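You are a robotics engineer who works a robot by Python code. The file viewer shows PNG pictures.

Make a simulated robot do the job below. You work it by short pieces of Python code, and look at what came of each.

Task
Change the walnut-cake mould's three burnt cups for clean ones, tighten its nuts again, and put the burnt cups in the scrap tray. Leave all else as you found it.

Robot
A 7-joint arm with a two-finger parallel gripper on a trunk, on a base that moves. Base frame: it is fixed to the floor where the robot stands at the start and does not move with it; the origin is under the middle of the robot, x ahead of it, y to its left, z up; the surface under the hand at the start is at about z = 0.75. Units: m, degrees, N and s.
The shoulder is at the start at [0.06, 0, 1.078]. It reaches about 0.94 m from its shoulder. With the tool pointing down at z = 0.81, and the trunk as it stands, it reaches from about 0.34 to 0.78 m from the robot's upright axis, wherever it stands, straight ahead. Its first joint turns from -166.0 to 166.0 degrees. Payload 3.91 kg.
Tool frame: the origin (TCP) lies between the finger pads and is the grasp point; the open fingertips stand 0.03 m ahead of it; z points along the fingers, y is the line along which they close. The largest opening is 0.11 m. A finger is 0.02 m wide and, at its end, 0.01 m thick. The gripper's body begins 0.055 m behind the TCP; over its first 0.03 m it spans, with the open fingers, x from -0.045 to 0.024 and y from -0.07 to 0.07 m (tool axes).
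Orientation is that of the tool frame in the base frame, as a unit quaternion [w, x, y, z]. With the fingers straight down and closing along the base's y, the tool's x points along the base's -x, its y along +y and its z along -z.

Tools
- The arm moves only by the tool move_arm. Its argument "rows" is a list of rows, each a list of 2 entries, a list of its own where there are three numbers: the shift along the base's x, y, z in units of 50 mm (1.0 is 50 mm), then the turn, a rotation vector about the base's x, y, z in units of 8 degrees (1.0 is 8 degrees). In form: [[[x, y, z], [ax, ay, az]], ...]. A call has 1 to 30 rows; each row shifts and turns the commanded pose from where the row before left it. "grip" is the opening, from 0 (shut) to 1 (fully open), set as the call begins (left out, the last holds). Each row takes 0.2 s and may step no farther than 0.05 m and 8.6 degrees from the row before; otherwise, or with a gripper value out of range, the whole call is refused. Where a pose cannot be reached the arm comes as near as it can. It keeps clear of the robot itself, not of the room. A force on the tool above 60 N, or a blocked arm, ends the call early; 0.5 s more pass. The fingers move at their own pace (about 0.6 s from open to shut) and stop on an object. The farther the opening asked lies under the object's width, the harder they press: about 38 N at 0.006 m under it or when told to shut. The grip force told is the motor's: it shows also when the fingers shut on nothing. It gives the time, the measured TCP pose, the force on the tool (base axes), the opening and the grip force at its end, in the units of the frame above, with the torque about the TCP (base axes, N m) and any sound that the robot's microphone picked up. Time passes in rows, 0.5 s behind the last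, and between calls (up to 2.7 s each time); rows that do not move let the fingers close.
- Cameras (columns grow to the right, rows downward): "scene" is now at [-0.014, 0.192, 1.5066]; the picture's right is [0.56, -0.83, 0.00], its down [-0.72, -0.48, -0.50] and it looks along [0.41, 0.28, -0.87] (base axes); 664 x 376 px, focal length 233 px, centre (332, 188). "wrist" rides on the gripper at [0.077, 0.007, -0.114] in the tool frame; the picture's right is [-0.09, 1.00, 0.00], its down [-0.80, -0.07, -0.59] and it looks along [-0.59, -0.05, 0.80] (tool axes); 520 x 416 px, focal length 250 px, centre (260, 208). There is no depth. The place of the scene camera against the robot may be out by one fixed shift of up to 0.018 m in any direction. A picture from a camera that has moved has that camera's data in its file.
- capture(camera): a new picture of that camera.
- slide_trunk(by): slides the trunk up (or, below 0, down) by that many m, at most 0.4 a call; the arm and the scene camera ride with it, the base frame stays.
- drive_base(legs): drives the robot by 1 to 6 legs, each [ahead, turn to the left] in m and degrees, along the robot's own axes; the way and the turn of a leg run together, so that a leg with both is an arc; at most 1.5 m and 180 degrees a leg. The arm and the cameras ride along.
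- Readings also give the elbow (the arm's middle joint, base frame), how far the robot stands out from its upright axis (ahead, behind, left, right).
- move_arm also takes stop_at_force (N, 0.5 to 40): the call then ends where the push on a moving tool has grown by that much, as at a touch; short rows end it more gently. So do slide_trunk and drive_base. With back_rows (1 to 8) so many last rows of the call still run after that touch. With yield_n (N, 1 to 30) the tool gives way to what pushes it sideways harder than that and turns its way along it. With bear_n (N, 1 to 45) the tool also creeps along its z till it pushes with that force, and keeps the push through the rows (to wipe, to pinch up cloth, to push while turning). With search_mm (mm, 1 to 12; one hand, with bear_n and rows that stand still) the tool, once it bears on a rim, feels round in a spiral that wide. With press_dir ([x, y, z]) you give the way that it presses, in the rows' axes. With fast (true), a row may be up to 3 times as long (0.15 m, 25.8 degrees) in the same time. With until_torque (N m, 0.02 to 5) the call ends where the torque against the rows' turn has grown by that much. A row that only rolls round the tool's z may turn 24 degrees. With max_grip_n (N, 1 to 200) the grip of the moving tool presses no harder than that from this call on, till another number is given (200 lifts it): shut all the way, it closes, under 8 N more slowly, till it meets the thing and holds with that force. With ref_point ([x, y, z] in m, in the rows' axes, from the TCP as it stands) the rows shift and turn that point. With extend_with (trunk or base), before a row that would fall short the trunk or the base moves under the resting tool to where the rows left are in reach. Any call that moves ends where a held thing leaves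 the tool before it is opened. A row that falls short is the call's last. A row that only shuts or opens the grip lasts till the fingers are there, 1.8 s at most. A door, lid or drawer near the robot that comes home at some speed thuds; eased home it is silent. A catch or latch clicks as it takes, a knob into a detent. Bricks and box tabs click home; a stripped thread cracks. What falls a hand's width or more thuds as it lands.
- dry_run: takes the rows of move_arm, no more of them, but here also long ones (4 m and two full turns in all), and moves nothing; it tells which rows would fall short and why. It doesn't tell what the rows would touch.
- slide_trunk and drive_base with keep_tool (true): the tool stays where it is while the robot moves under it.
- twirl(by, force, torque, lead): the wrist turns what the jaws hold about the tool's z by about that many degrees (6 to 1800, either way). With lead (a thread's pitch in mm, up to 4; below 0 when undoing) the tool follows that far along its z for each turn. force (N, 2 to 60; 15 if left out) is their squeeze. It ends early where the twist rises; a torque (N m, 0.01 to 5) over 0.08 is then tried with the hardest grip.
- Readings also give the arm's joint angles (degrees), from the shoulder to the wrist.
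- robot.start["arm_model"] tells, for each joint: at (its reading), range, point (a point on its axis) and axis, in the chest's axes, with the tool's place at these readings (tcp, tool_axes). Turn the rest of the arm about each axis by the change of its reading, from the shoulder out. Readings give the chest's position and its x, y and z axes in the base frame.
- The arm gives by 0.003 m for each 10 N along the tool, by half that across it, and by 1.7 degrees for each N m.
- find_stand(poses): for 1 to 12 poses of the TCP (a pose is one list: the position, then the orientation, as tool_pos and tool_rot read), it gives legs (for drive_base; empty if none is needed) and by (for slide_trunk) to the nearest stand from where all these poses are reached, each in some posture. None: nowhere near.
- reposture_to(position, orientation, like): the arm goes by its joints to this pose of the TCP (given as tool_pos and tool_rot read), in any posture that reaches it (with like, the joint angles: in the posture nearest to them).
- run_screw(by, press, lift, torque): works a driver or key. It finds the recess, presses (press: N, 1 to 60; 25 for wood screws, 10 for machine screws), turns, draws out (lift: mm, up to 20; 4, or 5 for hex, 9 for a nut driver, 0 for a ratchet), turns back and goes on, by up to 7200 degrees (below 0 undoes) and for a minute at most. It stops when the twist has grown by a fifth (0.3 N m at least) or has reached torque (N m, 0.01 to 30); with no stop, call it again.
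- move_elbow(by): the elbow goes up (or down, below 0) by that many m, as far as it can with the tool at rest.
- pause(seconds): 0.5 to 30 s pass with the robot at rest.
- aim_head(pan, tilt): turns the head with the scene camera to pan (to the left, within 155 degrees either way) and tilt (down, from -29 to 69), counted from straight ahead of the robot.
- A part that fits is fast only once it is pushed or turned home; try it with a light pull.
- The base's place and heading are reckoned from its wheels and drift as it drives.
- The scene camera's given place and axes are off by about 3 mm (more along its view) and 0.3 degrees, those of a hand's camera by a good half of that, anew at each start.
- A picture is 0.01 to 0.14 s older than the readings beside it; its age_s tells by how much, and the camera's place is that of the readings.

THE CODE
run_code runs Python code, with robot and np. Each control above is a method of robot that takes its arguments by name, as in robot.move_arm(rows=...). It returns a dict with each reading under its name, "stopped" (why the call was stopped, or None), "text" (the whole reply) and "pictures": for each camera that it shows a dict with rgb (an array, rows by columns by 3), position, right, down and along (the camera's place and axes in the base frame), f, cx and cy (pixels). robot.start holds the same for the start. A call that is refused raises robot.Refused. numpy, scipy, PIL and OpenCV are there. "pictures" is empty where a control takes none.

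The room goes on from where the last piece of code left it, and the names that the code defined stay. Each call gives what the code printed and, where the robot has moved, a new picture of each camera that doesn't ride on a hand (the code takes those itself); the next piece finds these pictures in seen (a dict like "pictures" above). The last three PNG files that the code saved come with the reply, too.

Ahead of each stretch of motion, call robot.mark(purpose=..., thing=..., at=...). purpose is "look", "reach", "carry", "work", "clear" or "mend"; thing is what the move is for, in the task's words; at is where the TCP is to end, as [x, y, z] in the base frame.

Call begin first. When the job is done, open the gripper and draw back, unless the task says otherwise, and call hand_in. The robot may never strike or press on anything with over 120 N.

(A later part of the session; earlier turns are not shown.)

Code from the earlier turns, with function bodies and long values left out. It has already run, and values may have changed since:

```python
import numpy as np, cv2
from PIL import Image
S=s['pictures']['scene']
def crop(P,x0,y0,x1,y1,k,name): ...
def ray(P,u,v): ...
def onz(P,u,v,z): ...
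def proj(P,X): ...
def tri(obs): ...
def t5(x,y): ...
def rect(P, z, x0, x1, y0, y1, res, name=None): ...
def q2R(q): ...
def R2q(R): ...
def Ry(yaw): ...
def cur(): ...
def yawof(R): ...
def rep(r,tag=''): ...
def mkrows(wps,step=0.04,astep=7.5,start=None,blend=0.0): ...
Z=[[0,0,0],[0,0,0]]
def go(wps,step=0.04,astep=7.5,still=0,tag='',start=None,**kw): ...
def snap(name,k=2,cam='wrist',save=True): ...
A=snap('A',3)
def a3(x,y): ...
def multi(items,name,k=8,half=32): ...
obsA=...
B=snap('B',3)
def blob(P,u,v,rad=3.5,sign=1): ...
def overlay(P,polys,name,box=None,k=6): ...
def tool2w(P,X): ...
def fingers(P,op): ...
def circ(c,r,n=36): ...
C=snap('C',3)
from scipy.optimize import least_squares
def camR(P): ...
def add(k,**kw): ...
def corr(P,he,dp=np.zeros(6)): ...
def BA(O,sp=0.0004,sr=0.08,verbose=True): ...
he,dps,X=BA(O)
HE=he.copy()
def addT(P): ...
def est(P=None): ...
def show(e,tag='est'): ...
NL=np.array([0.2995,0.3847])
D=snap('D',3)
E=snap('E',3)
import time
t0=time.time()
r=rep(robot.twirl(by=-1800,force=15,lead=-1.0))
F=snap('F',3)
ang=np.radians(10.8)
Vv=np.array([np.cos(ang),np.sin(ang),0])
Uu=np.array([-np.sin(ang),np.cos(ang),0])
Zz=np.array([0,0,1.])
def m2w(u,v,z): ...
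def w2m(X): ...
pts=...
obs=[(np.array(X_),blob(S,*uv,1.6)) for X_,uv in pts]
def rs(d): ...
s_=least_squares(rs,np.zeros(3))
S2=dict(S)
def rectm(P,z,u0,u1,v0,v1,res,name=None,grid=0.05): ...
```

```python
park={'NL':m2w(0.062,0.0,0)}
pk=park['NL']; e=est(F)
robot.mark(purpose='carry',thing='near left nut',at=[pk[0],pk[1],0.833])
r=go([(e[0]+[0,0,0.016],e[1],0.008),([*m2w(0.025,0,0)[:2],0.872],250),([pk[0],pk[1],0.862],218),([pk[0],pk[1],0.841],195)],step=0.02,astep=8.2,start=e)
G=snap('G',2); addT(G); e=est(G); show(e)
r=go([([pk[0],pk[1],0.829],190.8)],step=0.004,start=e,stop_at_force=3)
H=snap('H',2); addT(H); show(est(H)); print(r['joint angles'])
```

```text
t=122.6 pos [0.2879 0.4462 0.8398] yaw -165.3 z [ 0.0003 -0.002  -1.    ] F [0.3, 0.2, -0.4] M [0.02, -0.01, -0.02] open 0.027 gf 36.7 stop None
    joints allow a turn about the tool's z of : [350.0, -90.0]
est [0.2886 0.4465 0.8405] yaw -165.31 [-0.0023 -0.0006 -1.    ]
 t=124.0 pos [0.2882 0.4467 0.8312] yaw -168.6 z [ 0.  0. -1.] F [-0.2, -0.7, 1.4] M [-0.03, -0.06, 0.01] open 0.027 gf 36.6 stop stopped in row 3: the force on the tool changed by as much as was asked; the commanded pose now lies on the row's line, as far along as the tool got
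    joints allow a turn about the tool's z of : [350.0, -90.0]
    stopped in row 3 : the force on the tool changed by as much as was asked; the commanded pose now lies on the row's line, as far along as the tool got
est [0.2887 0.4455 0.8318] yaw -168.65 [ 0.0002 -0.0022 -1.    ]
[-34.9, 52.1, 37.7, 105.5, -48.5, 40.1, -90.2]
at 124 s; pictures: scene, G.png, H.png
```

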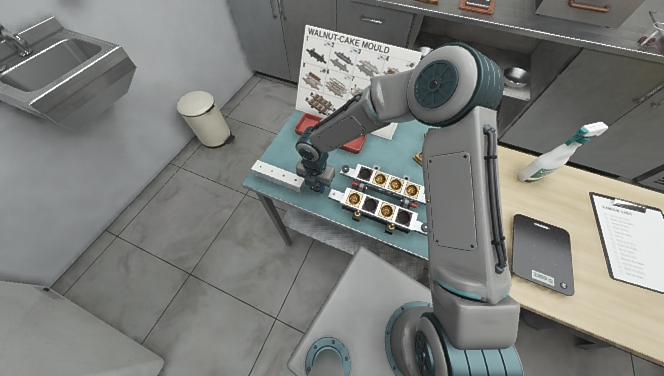

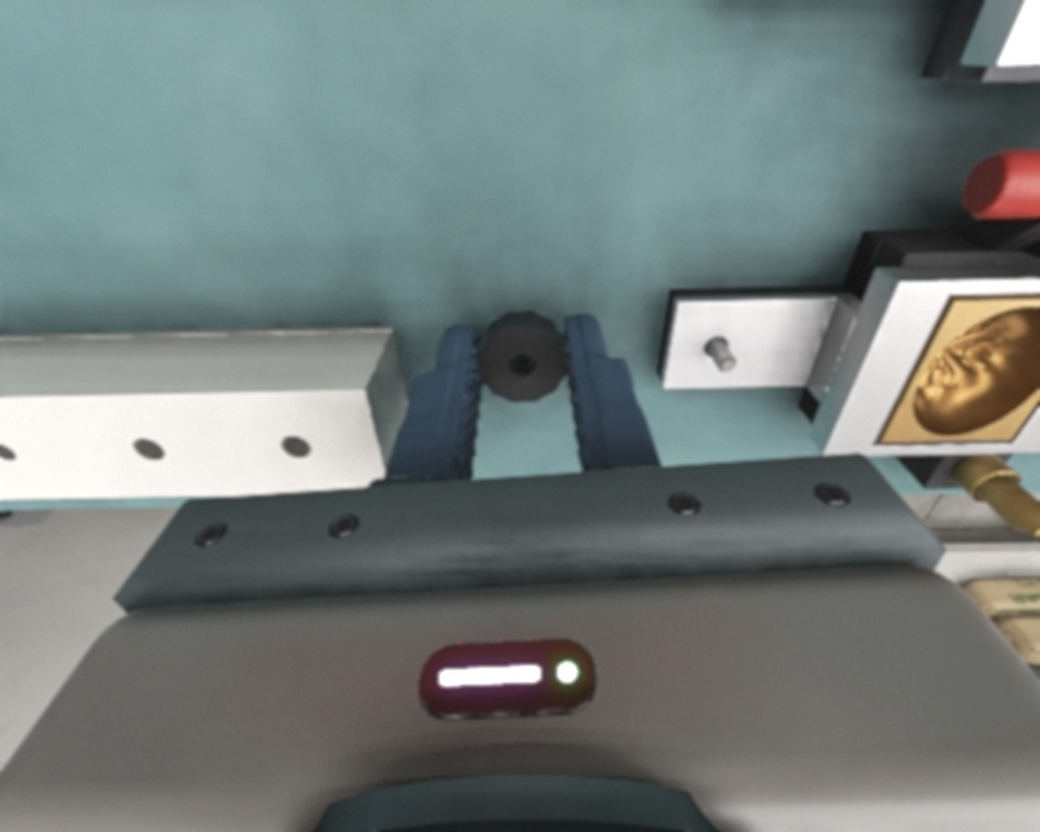

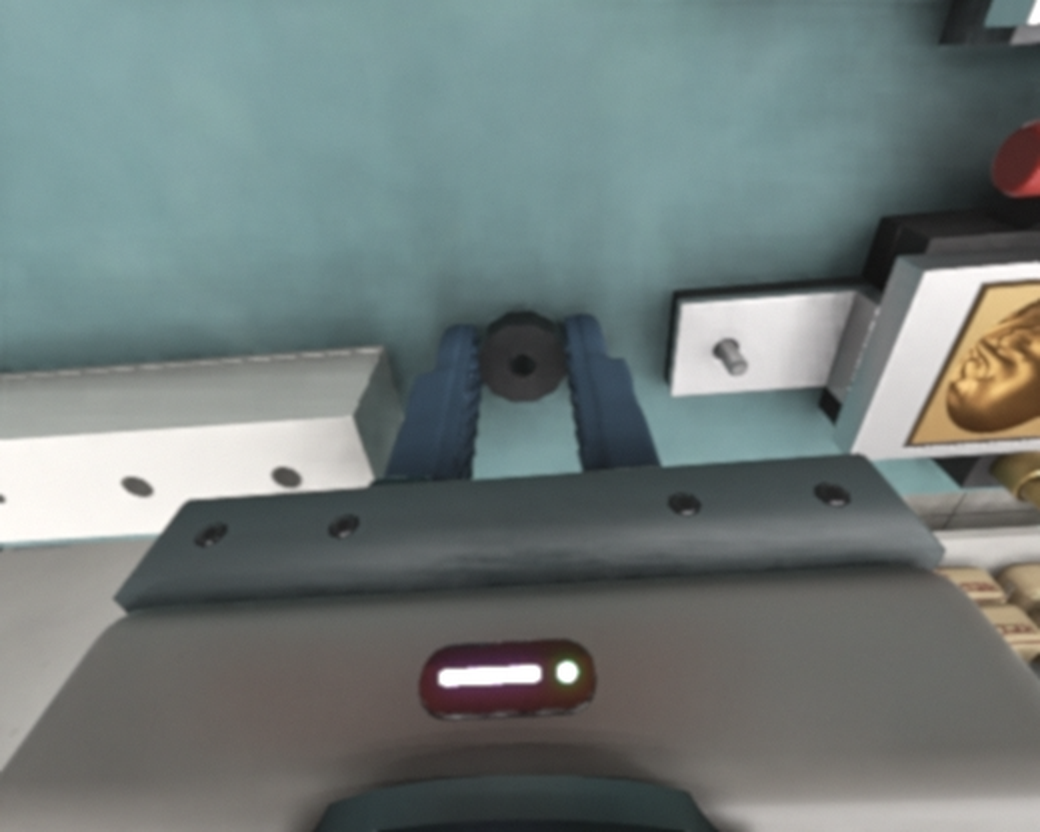

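```python
e=est(H); park['NL']=e[0].copy()
robot.mark(purpose='clear',thing='near left nut',at=[e[0][0],e[0][1],0.87])
rows=[Z,Z]+mkrows([(e[0]+[0,0,0.03],None,0.015)],start=e)
e1=(e[0]+[0,0,0.03],e[1])
r=rep(robot.move_arm(rows=rows,grip=0.35))
NR=np.array([0.3563,0.0860])
robot.mark(purpose='reach',thing='near right nut of the mould',at=[*NR,0.8435])
r=go([(m2w(0.03,0,0.895),180),(m2w(-0.01,0,0.91),168),(m2w(-0.26,0,0.91),112),(m2w(-0.295,0,0.895),104),([*NR,0.872],100.8)],start=e1,still=2)
I=snap('I',3); addT(I); e=est(I); show(e); print(r['joint angles'])
Q=corr(I,HE); uv=blob(I,*proj(Q,[*NR,0.8235])); print(uv,onz(Q,*uv,0.8235))
print(tri([(Q,*uv),(corr(A,HE,dps['A']),*blob(A,*obsA['NR']))]))
```

```text
t=125.5 pos [0.2883 0.4451 0.8602] yaw -168.6 z [-0.0002  0.002  -1.    ] F [0.4, 0.2, -0.6] M [0.0, -0.02, 0.01] open 0.0389 gf 0.1 stop None
    joints allow a turn about the tool's z of : [350.0, -90.0]
 t=129.1 pos [0.3532 0.0857 0.8707] yaw 100.7 z [ 0.0015 -0.0013 -1.    ] F [0.4, 0.4, 0.6] M [0.02, -0.05, 0.0] open 0.0389 gf 0.0 stop None
    mean force : [0.41, -0.67, -0.6]
    joints allow a turn about the tool's z of : [330.0, -160.0]
est [0.3531 0.0863 0.8711] yaw 100.82 [ 0.0018 -0.0026 -1.    ]
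[-2.0, 25.4, 15.9, 142.9, -29.5, 14.3, -55.6]
(np.float64(258.016401208904), np.float64(161.8007047705089)) [0.3554 0.0861 0.8235]
(array([0.3556, 0.0865, 0.8229]), [array([-0.3,  0.1]), array([-0.1, -0.3])])
at 129 s; pictures: scene, I.png
```

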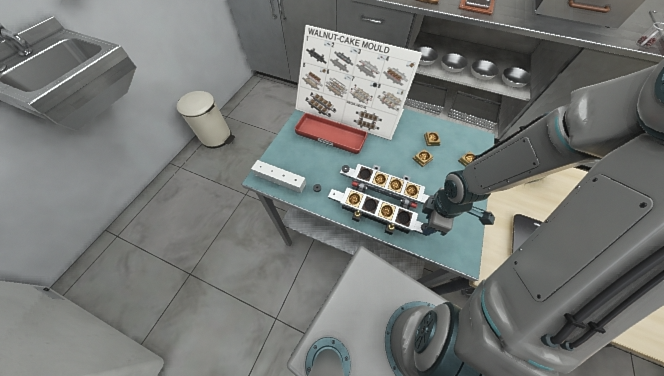

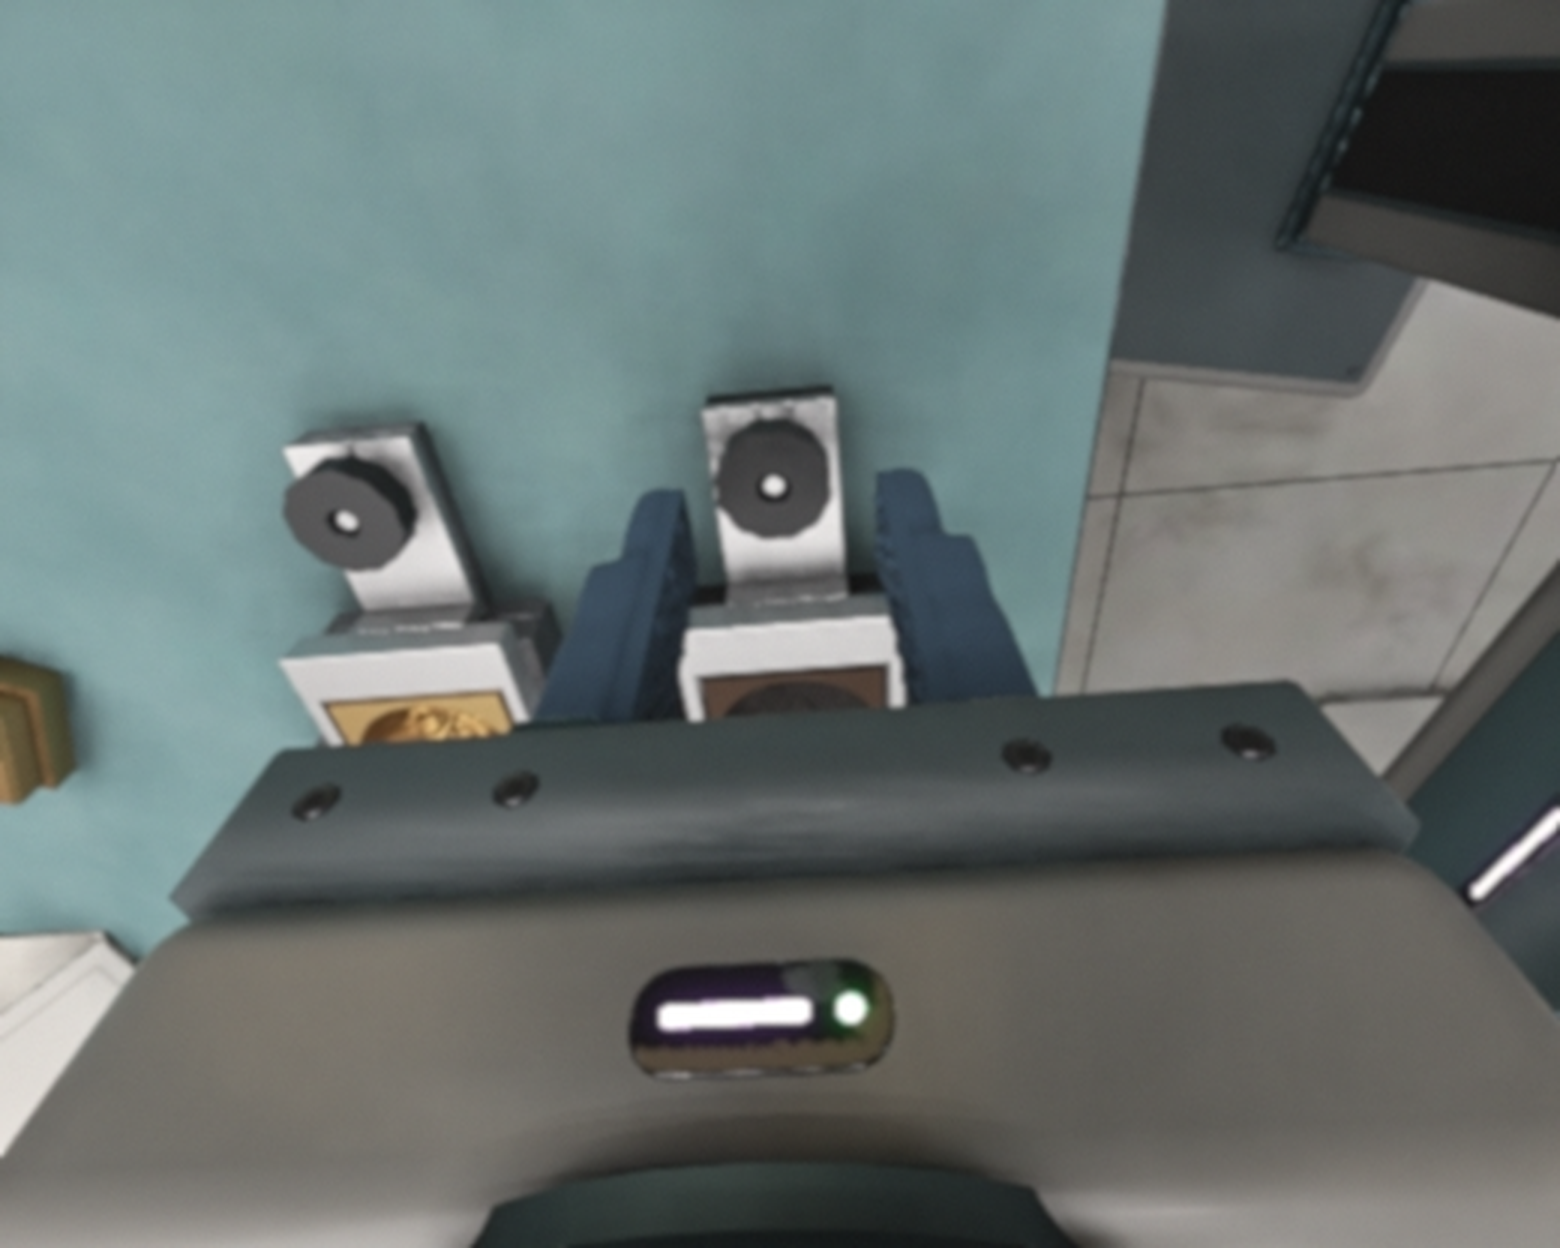

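```python
NR=np.array([0.3556,0.0864])
r=go([([*NR,0.8440],100.8)],step=0.012,start=e,still=1,stop_at_force=8)
J=snap('J',2,save=False); addT(J); e=est(J); show(e)
uv=blob(J,*proj(corr(J,HE),[*NR,0.8235]),3); print(uv,onz(corr(J,HE),*uv,0.8235))
if np.linalg.norm(e[0][:2]-NR)<0.0016 and not r['stopped']:
    robot.mark(purpose='work',thing='near right nut: undo',at=[*NR,0.852])
    r=rep(robot.twirl(by=-1800,force=20,torque=0.8,lead=-1.0))
    print(r['joint angles'])
K=snap('K',2); addT(K); show(est(K))
```

```text
t=130.5 pos [0.3573 0.0852 0.8463] yaw 100.9 z [ 0.0046 -0.0038 -1.    ] F [-0.8, -0.6, -0.2] M [-0.01, -0.01, 0.0] open 0.0389 gf 0.1 stop None
    joints allow a turn about the tool's z of : [330.0, -160.0]
est [0.3571 0.0862 0.845 ] yaw 100.90 [ 0.0043 -0.0031 -1.    ]
(np.float64(262.67625601400294), np.float64(181.64225818858756)) [0.3564 0.0867 0.8235]
 t=199.8 pos [0.3556 0.0862 0.8475] yaw -118.2 z [ 0.0069 -0.0075 -0.9999] F [0.1, -0.7, 0.7] M [-0.02, 0.01, 0.01] open 0.042 gf 0.1 stop None
    mean force : [-0.03, -0.25, -0.03]
    fingers rolled : -1040.0
    strokes : 7
[21.9, 37.6, 43.1, 142.5, -73.8, 26.4, -155.3]
est [0.3554 0.0871 0.8476] yaw -118.10 [ 0.0078 -0.01   -0.9999]
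at 200 s; pictures: scene, K.png
```

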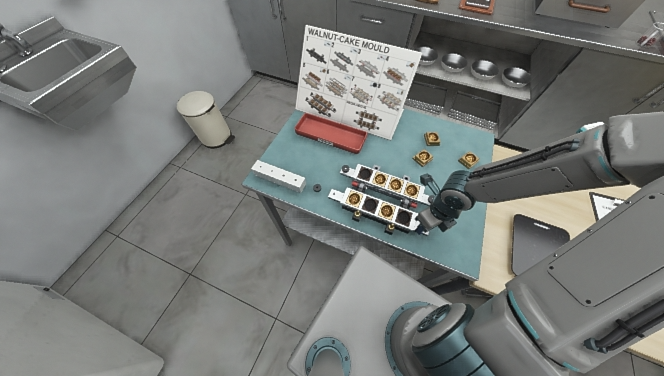

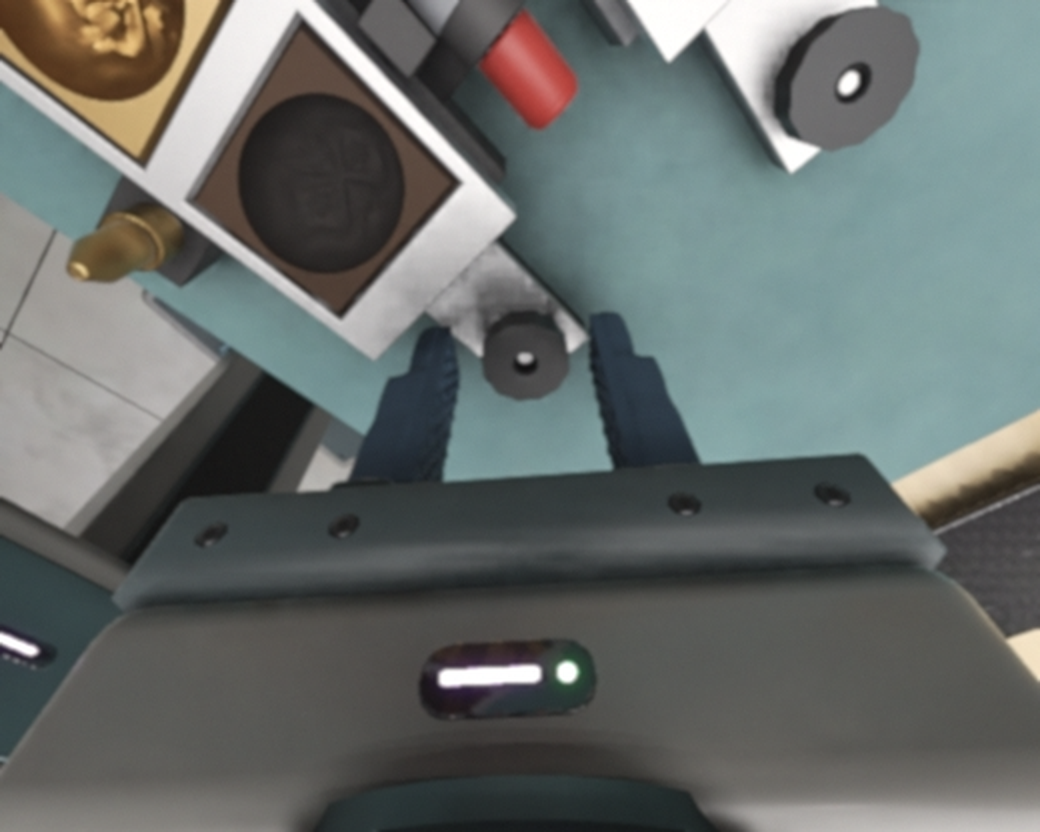

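```python
r=rep(robot.twirl(by=-1080,force=15,lead=-1.0))
print(r['joint angles'])
L=snap('L',2); addT(L); show(est(L))
_=rectm(S2,0.799,-0.56,0.40,-0.12,0.56,0.0007,'top.png')
```

```text
t=275.7 pos [0.3553 0.0874 0.8497] yaw 110.6 z [ 0.0032 -0.0095 -0.9999] F [0.1, 0.1, -0.6] M [-0.03, 0.0, -0.02] open 0.0427 gf 0.0 stop None
    mean force : [0.04, -0.44, 0.32]
    fingers rolled : -827.0
    strokes : 7
[-0.5, 29.8, 17.8, 142.2, -45.3, 13.1, -49.9]
est [0.3557 0.0861 0.8492] yaw 110.53 [ 0.0016 -0.0102 -0.9999]
at 276 s; pictures: scene, L.png, top.png
```

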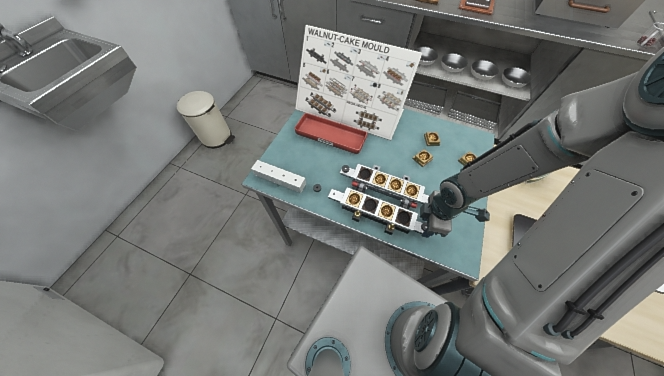

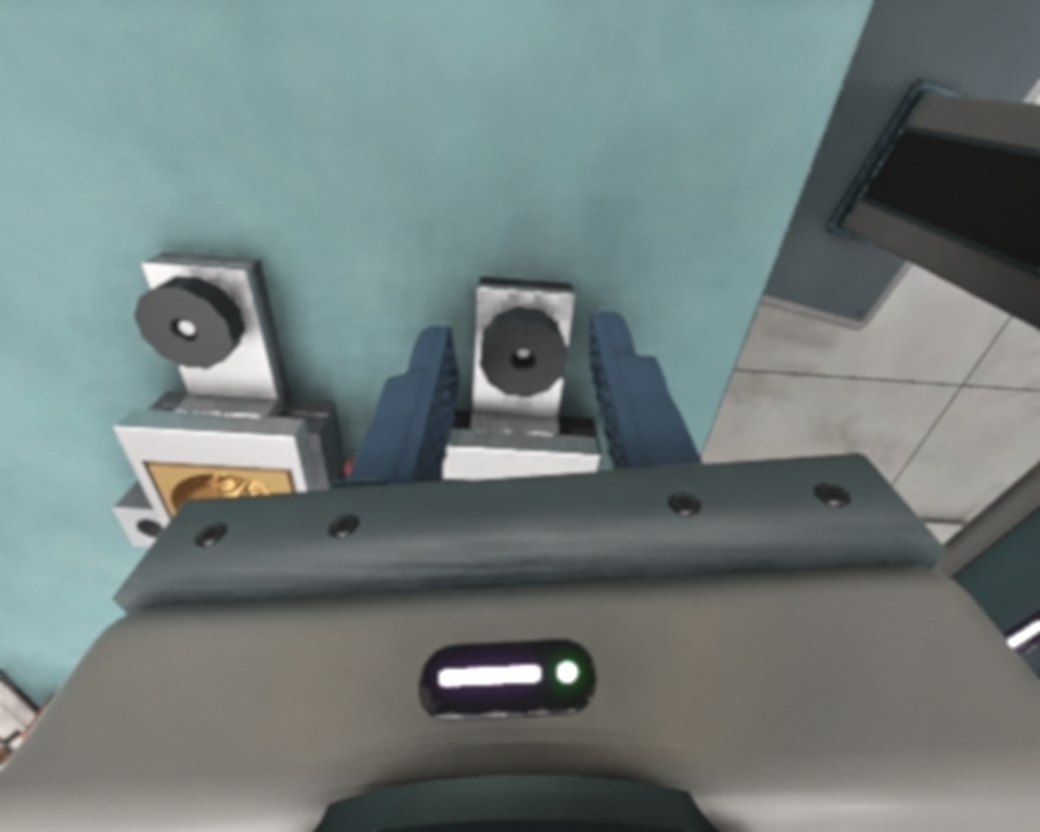

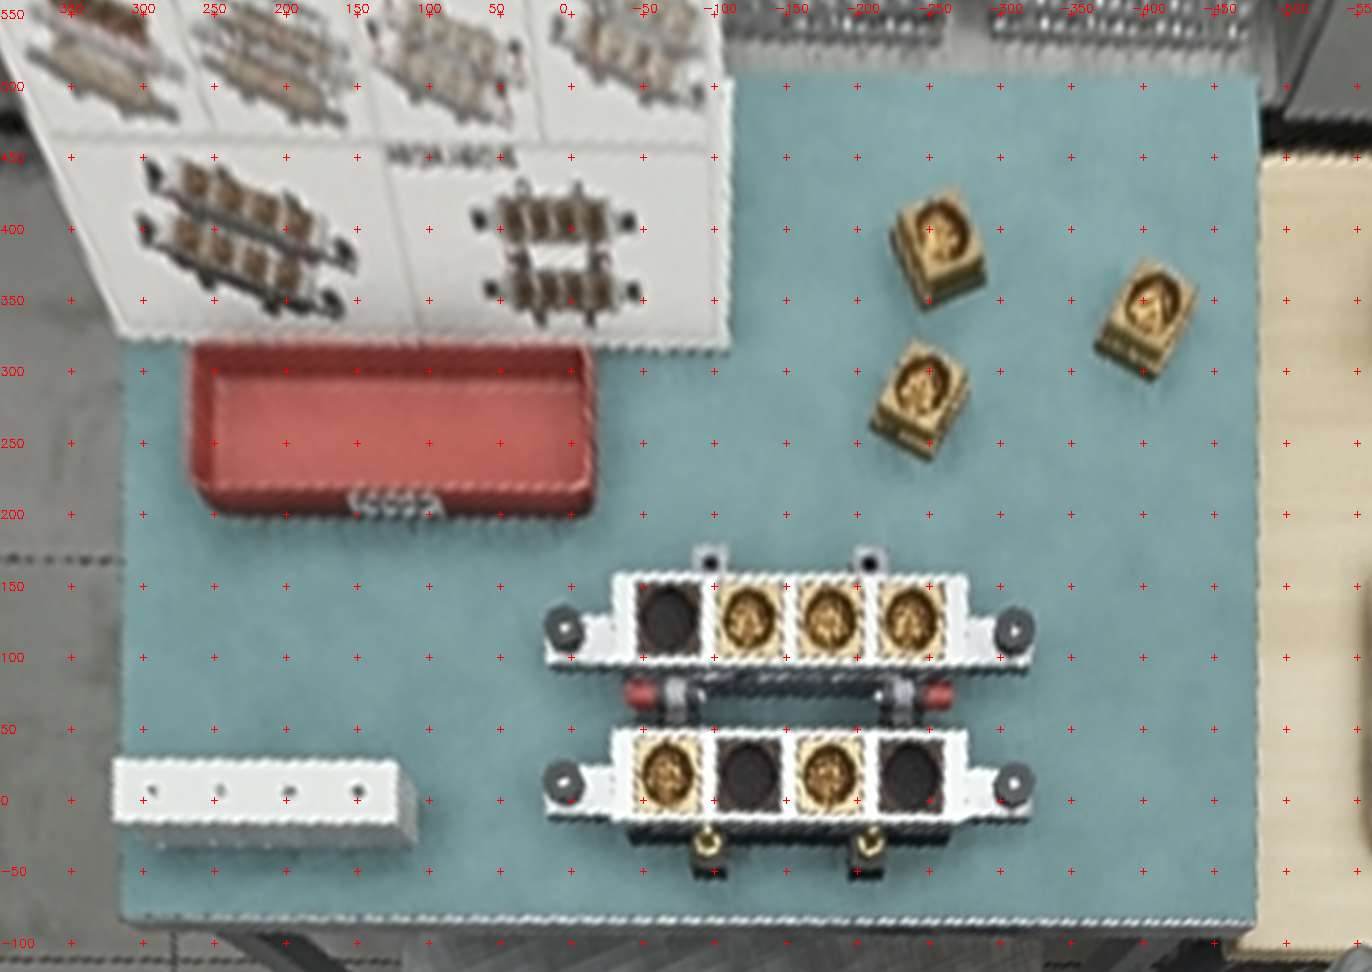

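```python
multi([(P,261,178) for P in (D,E,F,J,K,L)],'m.png',k=8,half=32)
for P in (D,E,F,J,K,L): show(est(P))
print(r['text'])
```

```text
tile origin 229 146
tile origin 229 146
tile origin 229 146
tile origin 229 146
tile origin 229 146
tile origin 229 146
est [0.2994 0.3845 0.8434] yaw 100.92 [ 0.001  -0.0028 -1.    ]
est [0.299  0.3849 0.8463] yaw -88.61 [ 0.0159 -0.0042 -0.9999]
est [0.299  0.3838 0.8519] yaw -88.18 [ 0.016  -0.0014 -0.9999]
est [0.357  0.0864 0.845 ] yaw 100.90 [ 0.0047 -0.0032 -1.    ]
est [0.3553 0.087  0.8476] yaw -118.10 [ 0.0076 -0.01   -0.9999]
est [0.3557 0.0861 0.8492] yaw 110.53 [ 0.0016 -0.0102 -0.9999]
clock: 275.7
tool_pos: [0.3553, 0.0874, 0.8497]
tool_rot: [0.003, 0.822, -0.569, 0.004]
contact_force: [0.1, 0.1, -0.6]
mean force: [0.04, -0.44, 0.32]
moment: [-0.03, 0.0, -0.02]
opening: 0.0427
gripper_force: 0.0
joint angles: [-0.5, 29.8, 17.8, 142.2, -45.3, 13.1, -49.9]
elbow: [0.2802, 0.0166, 1.3885]
trunk travel left (down, up): [-0.523, 0.087]
robot x, y, heading: [-0.0024, 0.0001, 0.0]
stands out: [0.416, 0.25, 0.275, 0.258]
chest position: [-0.0002, -0.0, 1.0783]
chest axes: [[1.0, 0.0001, 0.0], [-0.0001, 1.0, -0.0001], [0.0, 0.0001, 1.0]]
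head pan, tilt: [33.8, 60.3]
fingers rolled: -827.0
strokes: 7
at 276 s; pictures: m.png
```

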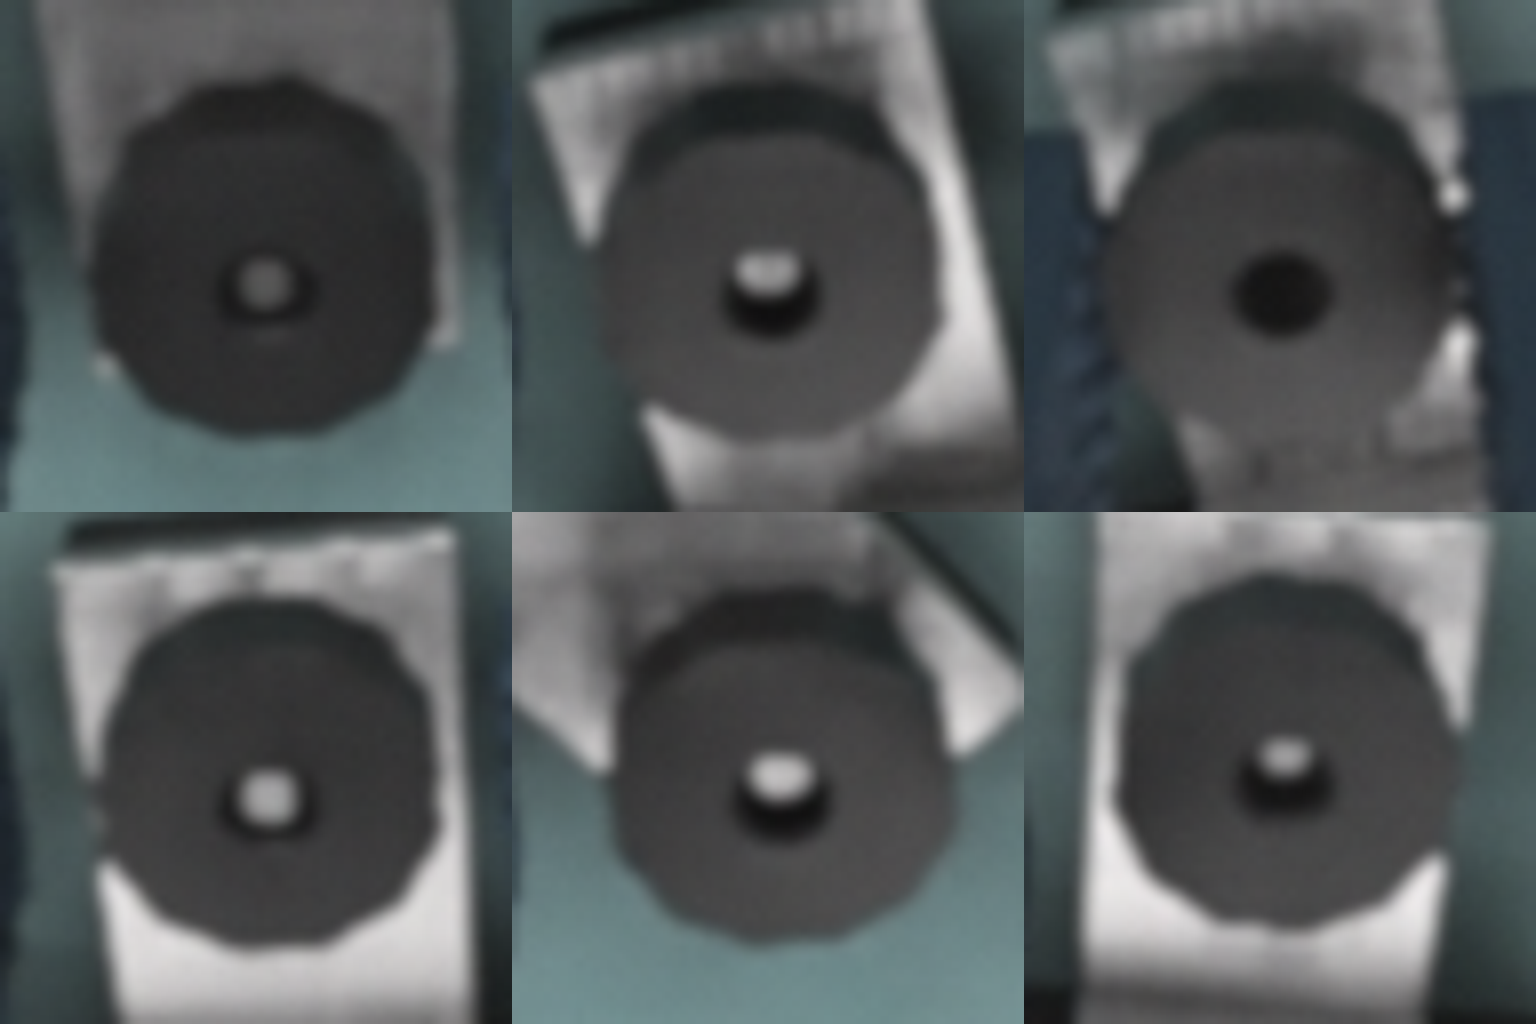

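```python
e=est(L)
r=go([([0.3558,0.0862,0.8485],110.5)],start=e,still=4,grip=0.0,max_grip_n=20)
M_=snap('M',2,save=False); addT(M_); e=est(M_); show(e)
r=go([(e[0]+[0,0,0.0002],135),(e[0]+[0,0,0.008],135,0.002)],start=e,stop_at_force=5)
N_=snap('N',2); addT(N_); show(est(N_)); print(r['joint angles'])
```

```text
t=277.0 pos [0.3544 0.086  0.8495] yaw 110.6 z [ 0.0006  0.0044 -1.    ] F [0.5, -0.2, 0.4] M [0.01, 0.0, 0.0] open 0.0262 gf 18.5 stop None
    mean force : [-0.04, 0.23, 0.04]
    joints allow a turn about the tool's z of : [340.0, -150.0]
est [0.3547 0.0871 0.8492] yaw 110.51 [ 0.0021  0.0036 -1.    ]
 t=279.0 pos [0.3556 0.0876 0.8572] yaw 135.0 z [-0.0026 -0.0011 -1.    ] F [-0.1, 0.7, -1.3] M [-0.02, 0.03, -0.01] open 0.0261 gf 18.6 stop None
    joints allow a turn about the tool's z of : [360.0, -120.0]
est [0.3555 0.0868 0.8566] yaw 134.95 [-0.0023 -0.0007 -1.    ]
[7.8, 29.9, 26.6, 142.3, -51.2, 16.7, -69.2]
at 279 s; pictures: scene, N.png
```

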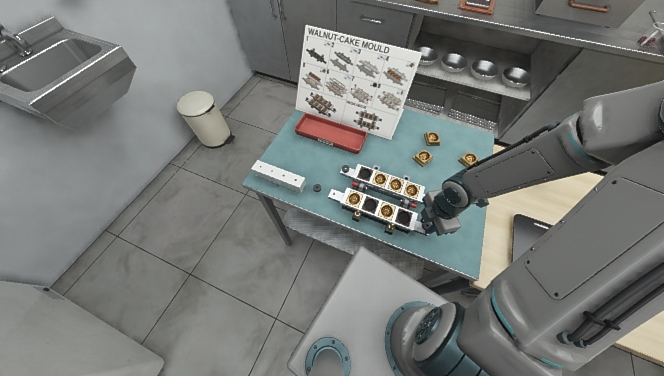

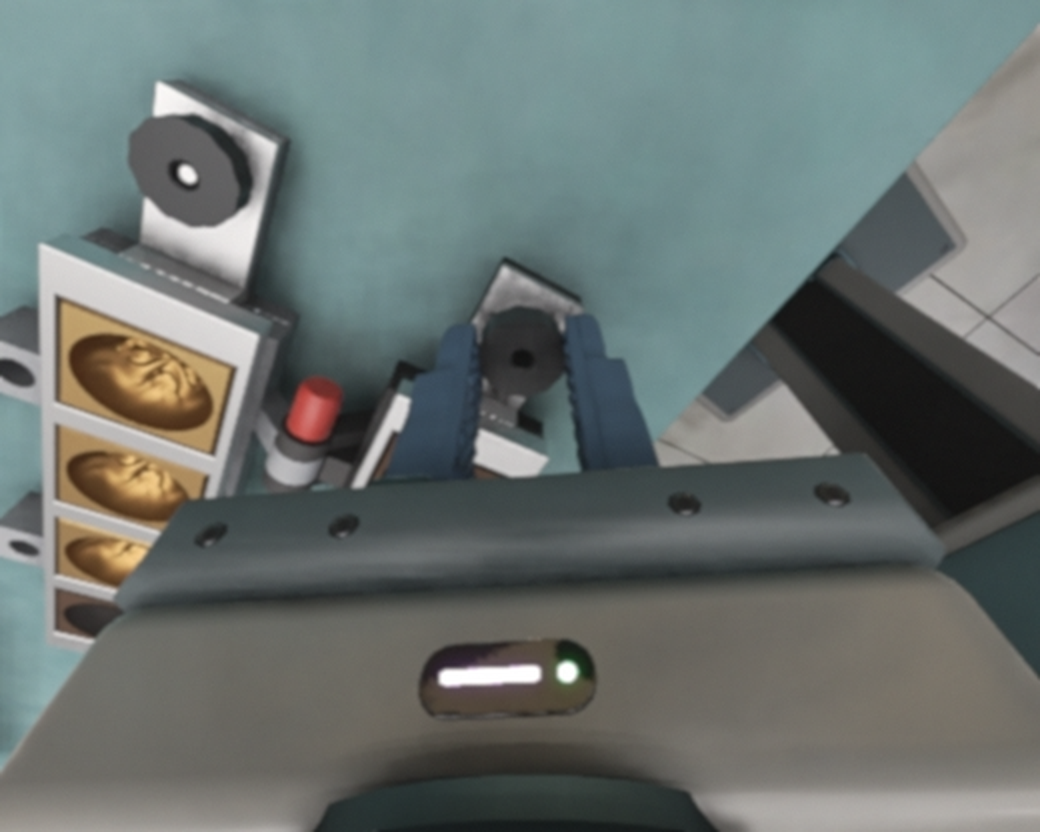

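```python
def look(name,save=False,k=2):
    P=snap(name,k,save=save); addT(P); e=est(P); show(e,name); return P,e
pk=m2w(-0.365,0.03,0); e=est(N_)
robot.mark(purpose='carry',thing='near right nut',at=[pk[0],pk[1],0.833])
r=go([(e[0]+[0,0,0.013],e[1],0.007),([*m2w(-0.33,0.012,0)[:2],0.872],122),([pk[0],pk[1],0.86],108),([pk[0],pk[1],0.842],100.8)],step=0.02,start=e)
P,e=look('O1')
r=go([([pk[0],pk[1],0.829],100.8)],step=0.004,start=e,stop_at_force=3)
P,e=look('O2',True); park['NR']=e[0].copy()
```

```text
t=281.1 pos [0.3985 0.0331 0.8413] yaw 100.9 z [ 0.0008 -0.0084 -1.    ] F [-0.4, -0.7, -0.5] M [0.03, -0.06, 0.01] open 0.0261 gf 17.8 stop None
    joints allow a turn about the tool's z of : [340.0, -150.0]
O1 [0.3993 0.0338 0.8418] yaw 100.88 [ 0.0026 -0.0098 -0.9999]
 t=282.5 pos [0.3969 0.0316 0.8334] yaw 100.9 z [-0.0013 -0.0015 -1.    ] F [-0.3, 0.0, 1.5] M [0.0, 0.03, 0.05] open 0.0261 gf 18.4 stop stopped in row 4: the force on the tool changed by as much as was asked; the commanded pose now lies on the row's line, as far along as the tool got
    joints allow a turn about the tool's z of : [340.0, -150.0]
    stopped in row 4 : the force on the tool changed by as much as was asked; the commanded pose now lies on the row's line, as far along as the tool got
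O2 [0.3963 0.0309 0.8339] yaw 100.81 [-0.0016 -0.0023 -1.    ]
at 283 s; pictures: scene, O2.png
```

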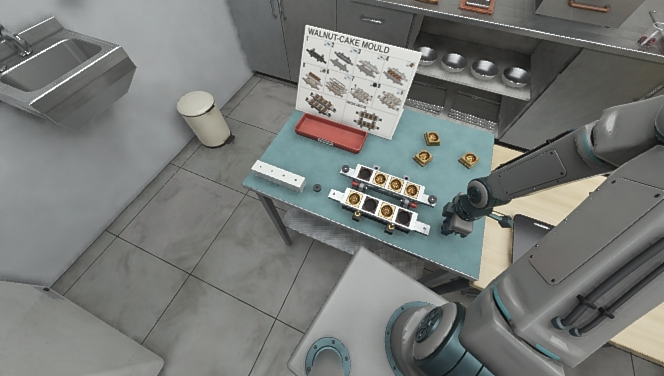

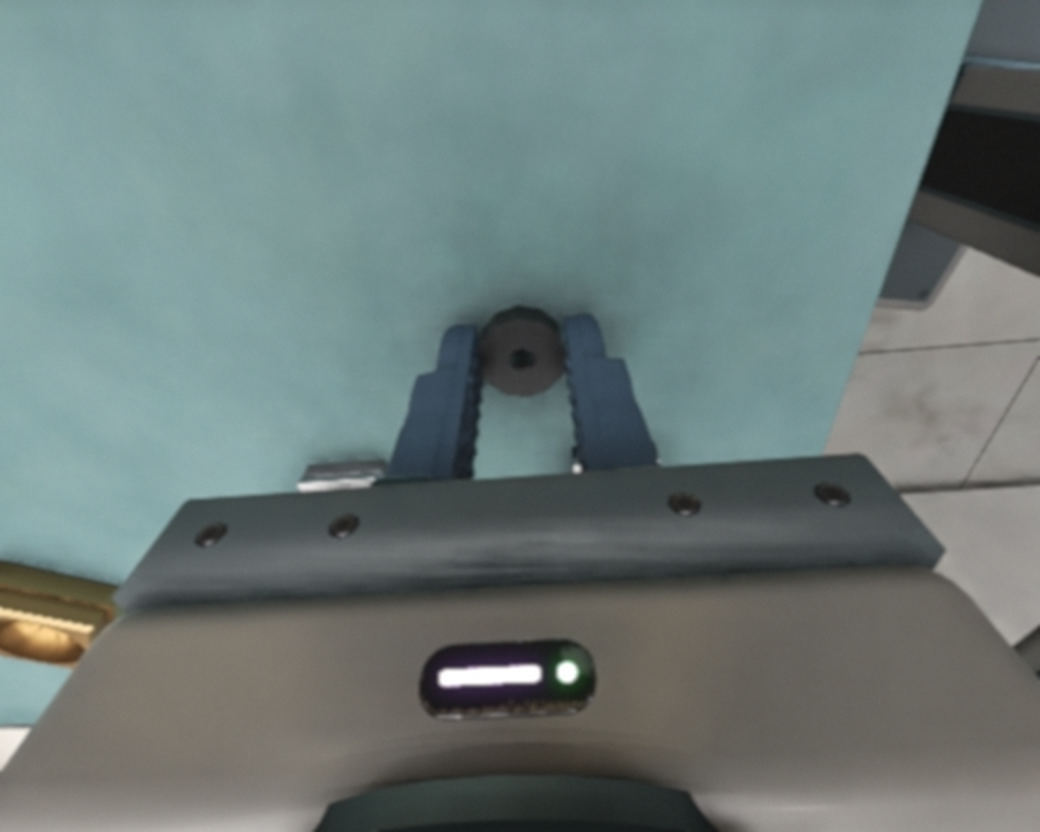

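```python
def boxm(u0,u1,v0,v1,z): return [m2w(u0,v0,z),m2w(u1,v0,z),m2w(u1,v1,z),m2w(u0,v1,z)]
for k in ('frame NL near corner','frame NL far corner','farframe','farframe2','farframeR','cup4 a','cup4 b','cup4 c','cup4 d','cup3 a','cup3 b','cup3 c','cup3 d','tab NL near','fartab','fartabR','pin','lug','FL','FR'): print(k,w2m(X[k]))
def zline(P,u,v,zs): return [[m2w(u,v,z)] for z in zs]
zs=np.arange(0.800,0.8351,0.005)
overlay(corr(E,HE),[boxm(-.270,-.034,.0745,.1335,.8315)]+zline(E,-.034,.0745,zs)+zline(E,-.034,.1335,zs),'o1.png',(340,140,510,270),8)
overlay(corr(H,HE),[boxm(-.270,-.034,-.0295,.0295,.8315)]+zline(E,-.034,.0295,zs)+zline(E,-.034,-.0295,zs),'o2.png',(330,60,520,260),7)
overlay(corr(B,HE,dps['B']),[boxm(-.270,-.034,.0745,.1335,.8315)]+zline(E,-.152,.0745,zs)+zline(E,-.034,.0745,zs),'o3.png',(0,180,250,290),6)
```

```text
frame NL near corner [-0.0337 -0.0295  0.8314]
frame NL far corner [-0.0343  0.0293  0.8334]
farframe [-0.0338  0.075   0.8309]
farframe2 [-0.0342  0.1334  0.8319]
farframeR [-0.2698  0.0741  0.83  ]
cup4 a [-0.049  -0.0249  0.8321]
cup4 b [-0.0922 -0.0247  0.8314]
cup4 c [-0.0921  0.0245  0.8323]
cup4 d [-0.0491  0.0246  0.8345]
cup3 a [-0.1027 -0.0249  0.8315]
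cup3 b [-0.1461 -0.0251  0.8314]
cup3 c [-0.1467  0.0245  0.8314]
cup3 d [-0.1035  0.0249  0.8318]
tab NL near [ 0.0154 -0.016   0.8106]
fartab [0.0148 0.088  0.8111]
fartabR [-0.3194  0.088   0.808 ]
pin [-0.0981 -0.0453  0.8513]
lug [-0.1108 -0.0564  0.817 ]
FL [0.0002 0.104  0.8233]
FR [-0.3038  0.1038  0.822 ]
at 283 s; pictures: o1.png, o2.png, o3.png
```

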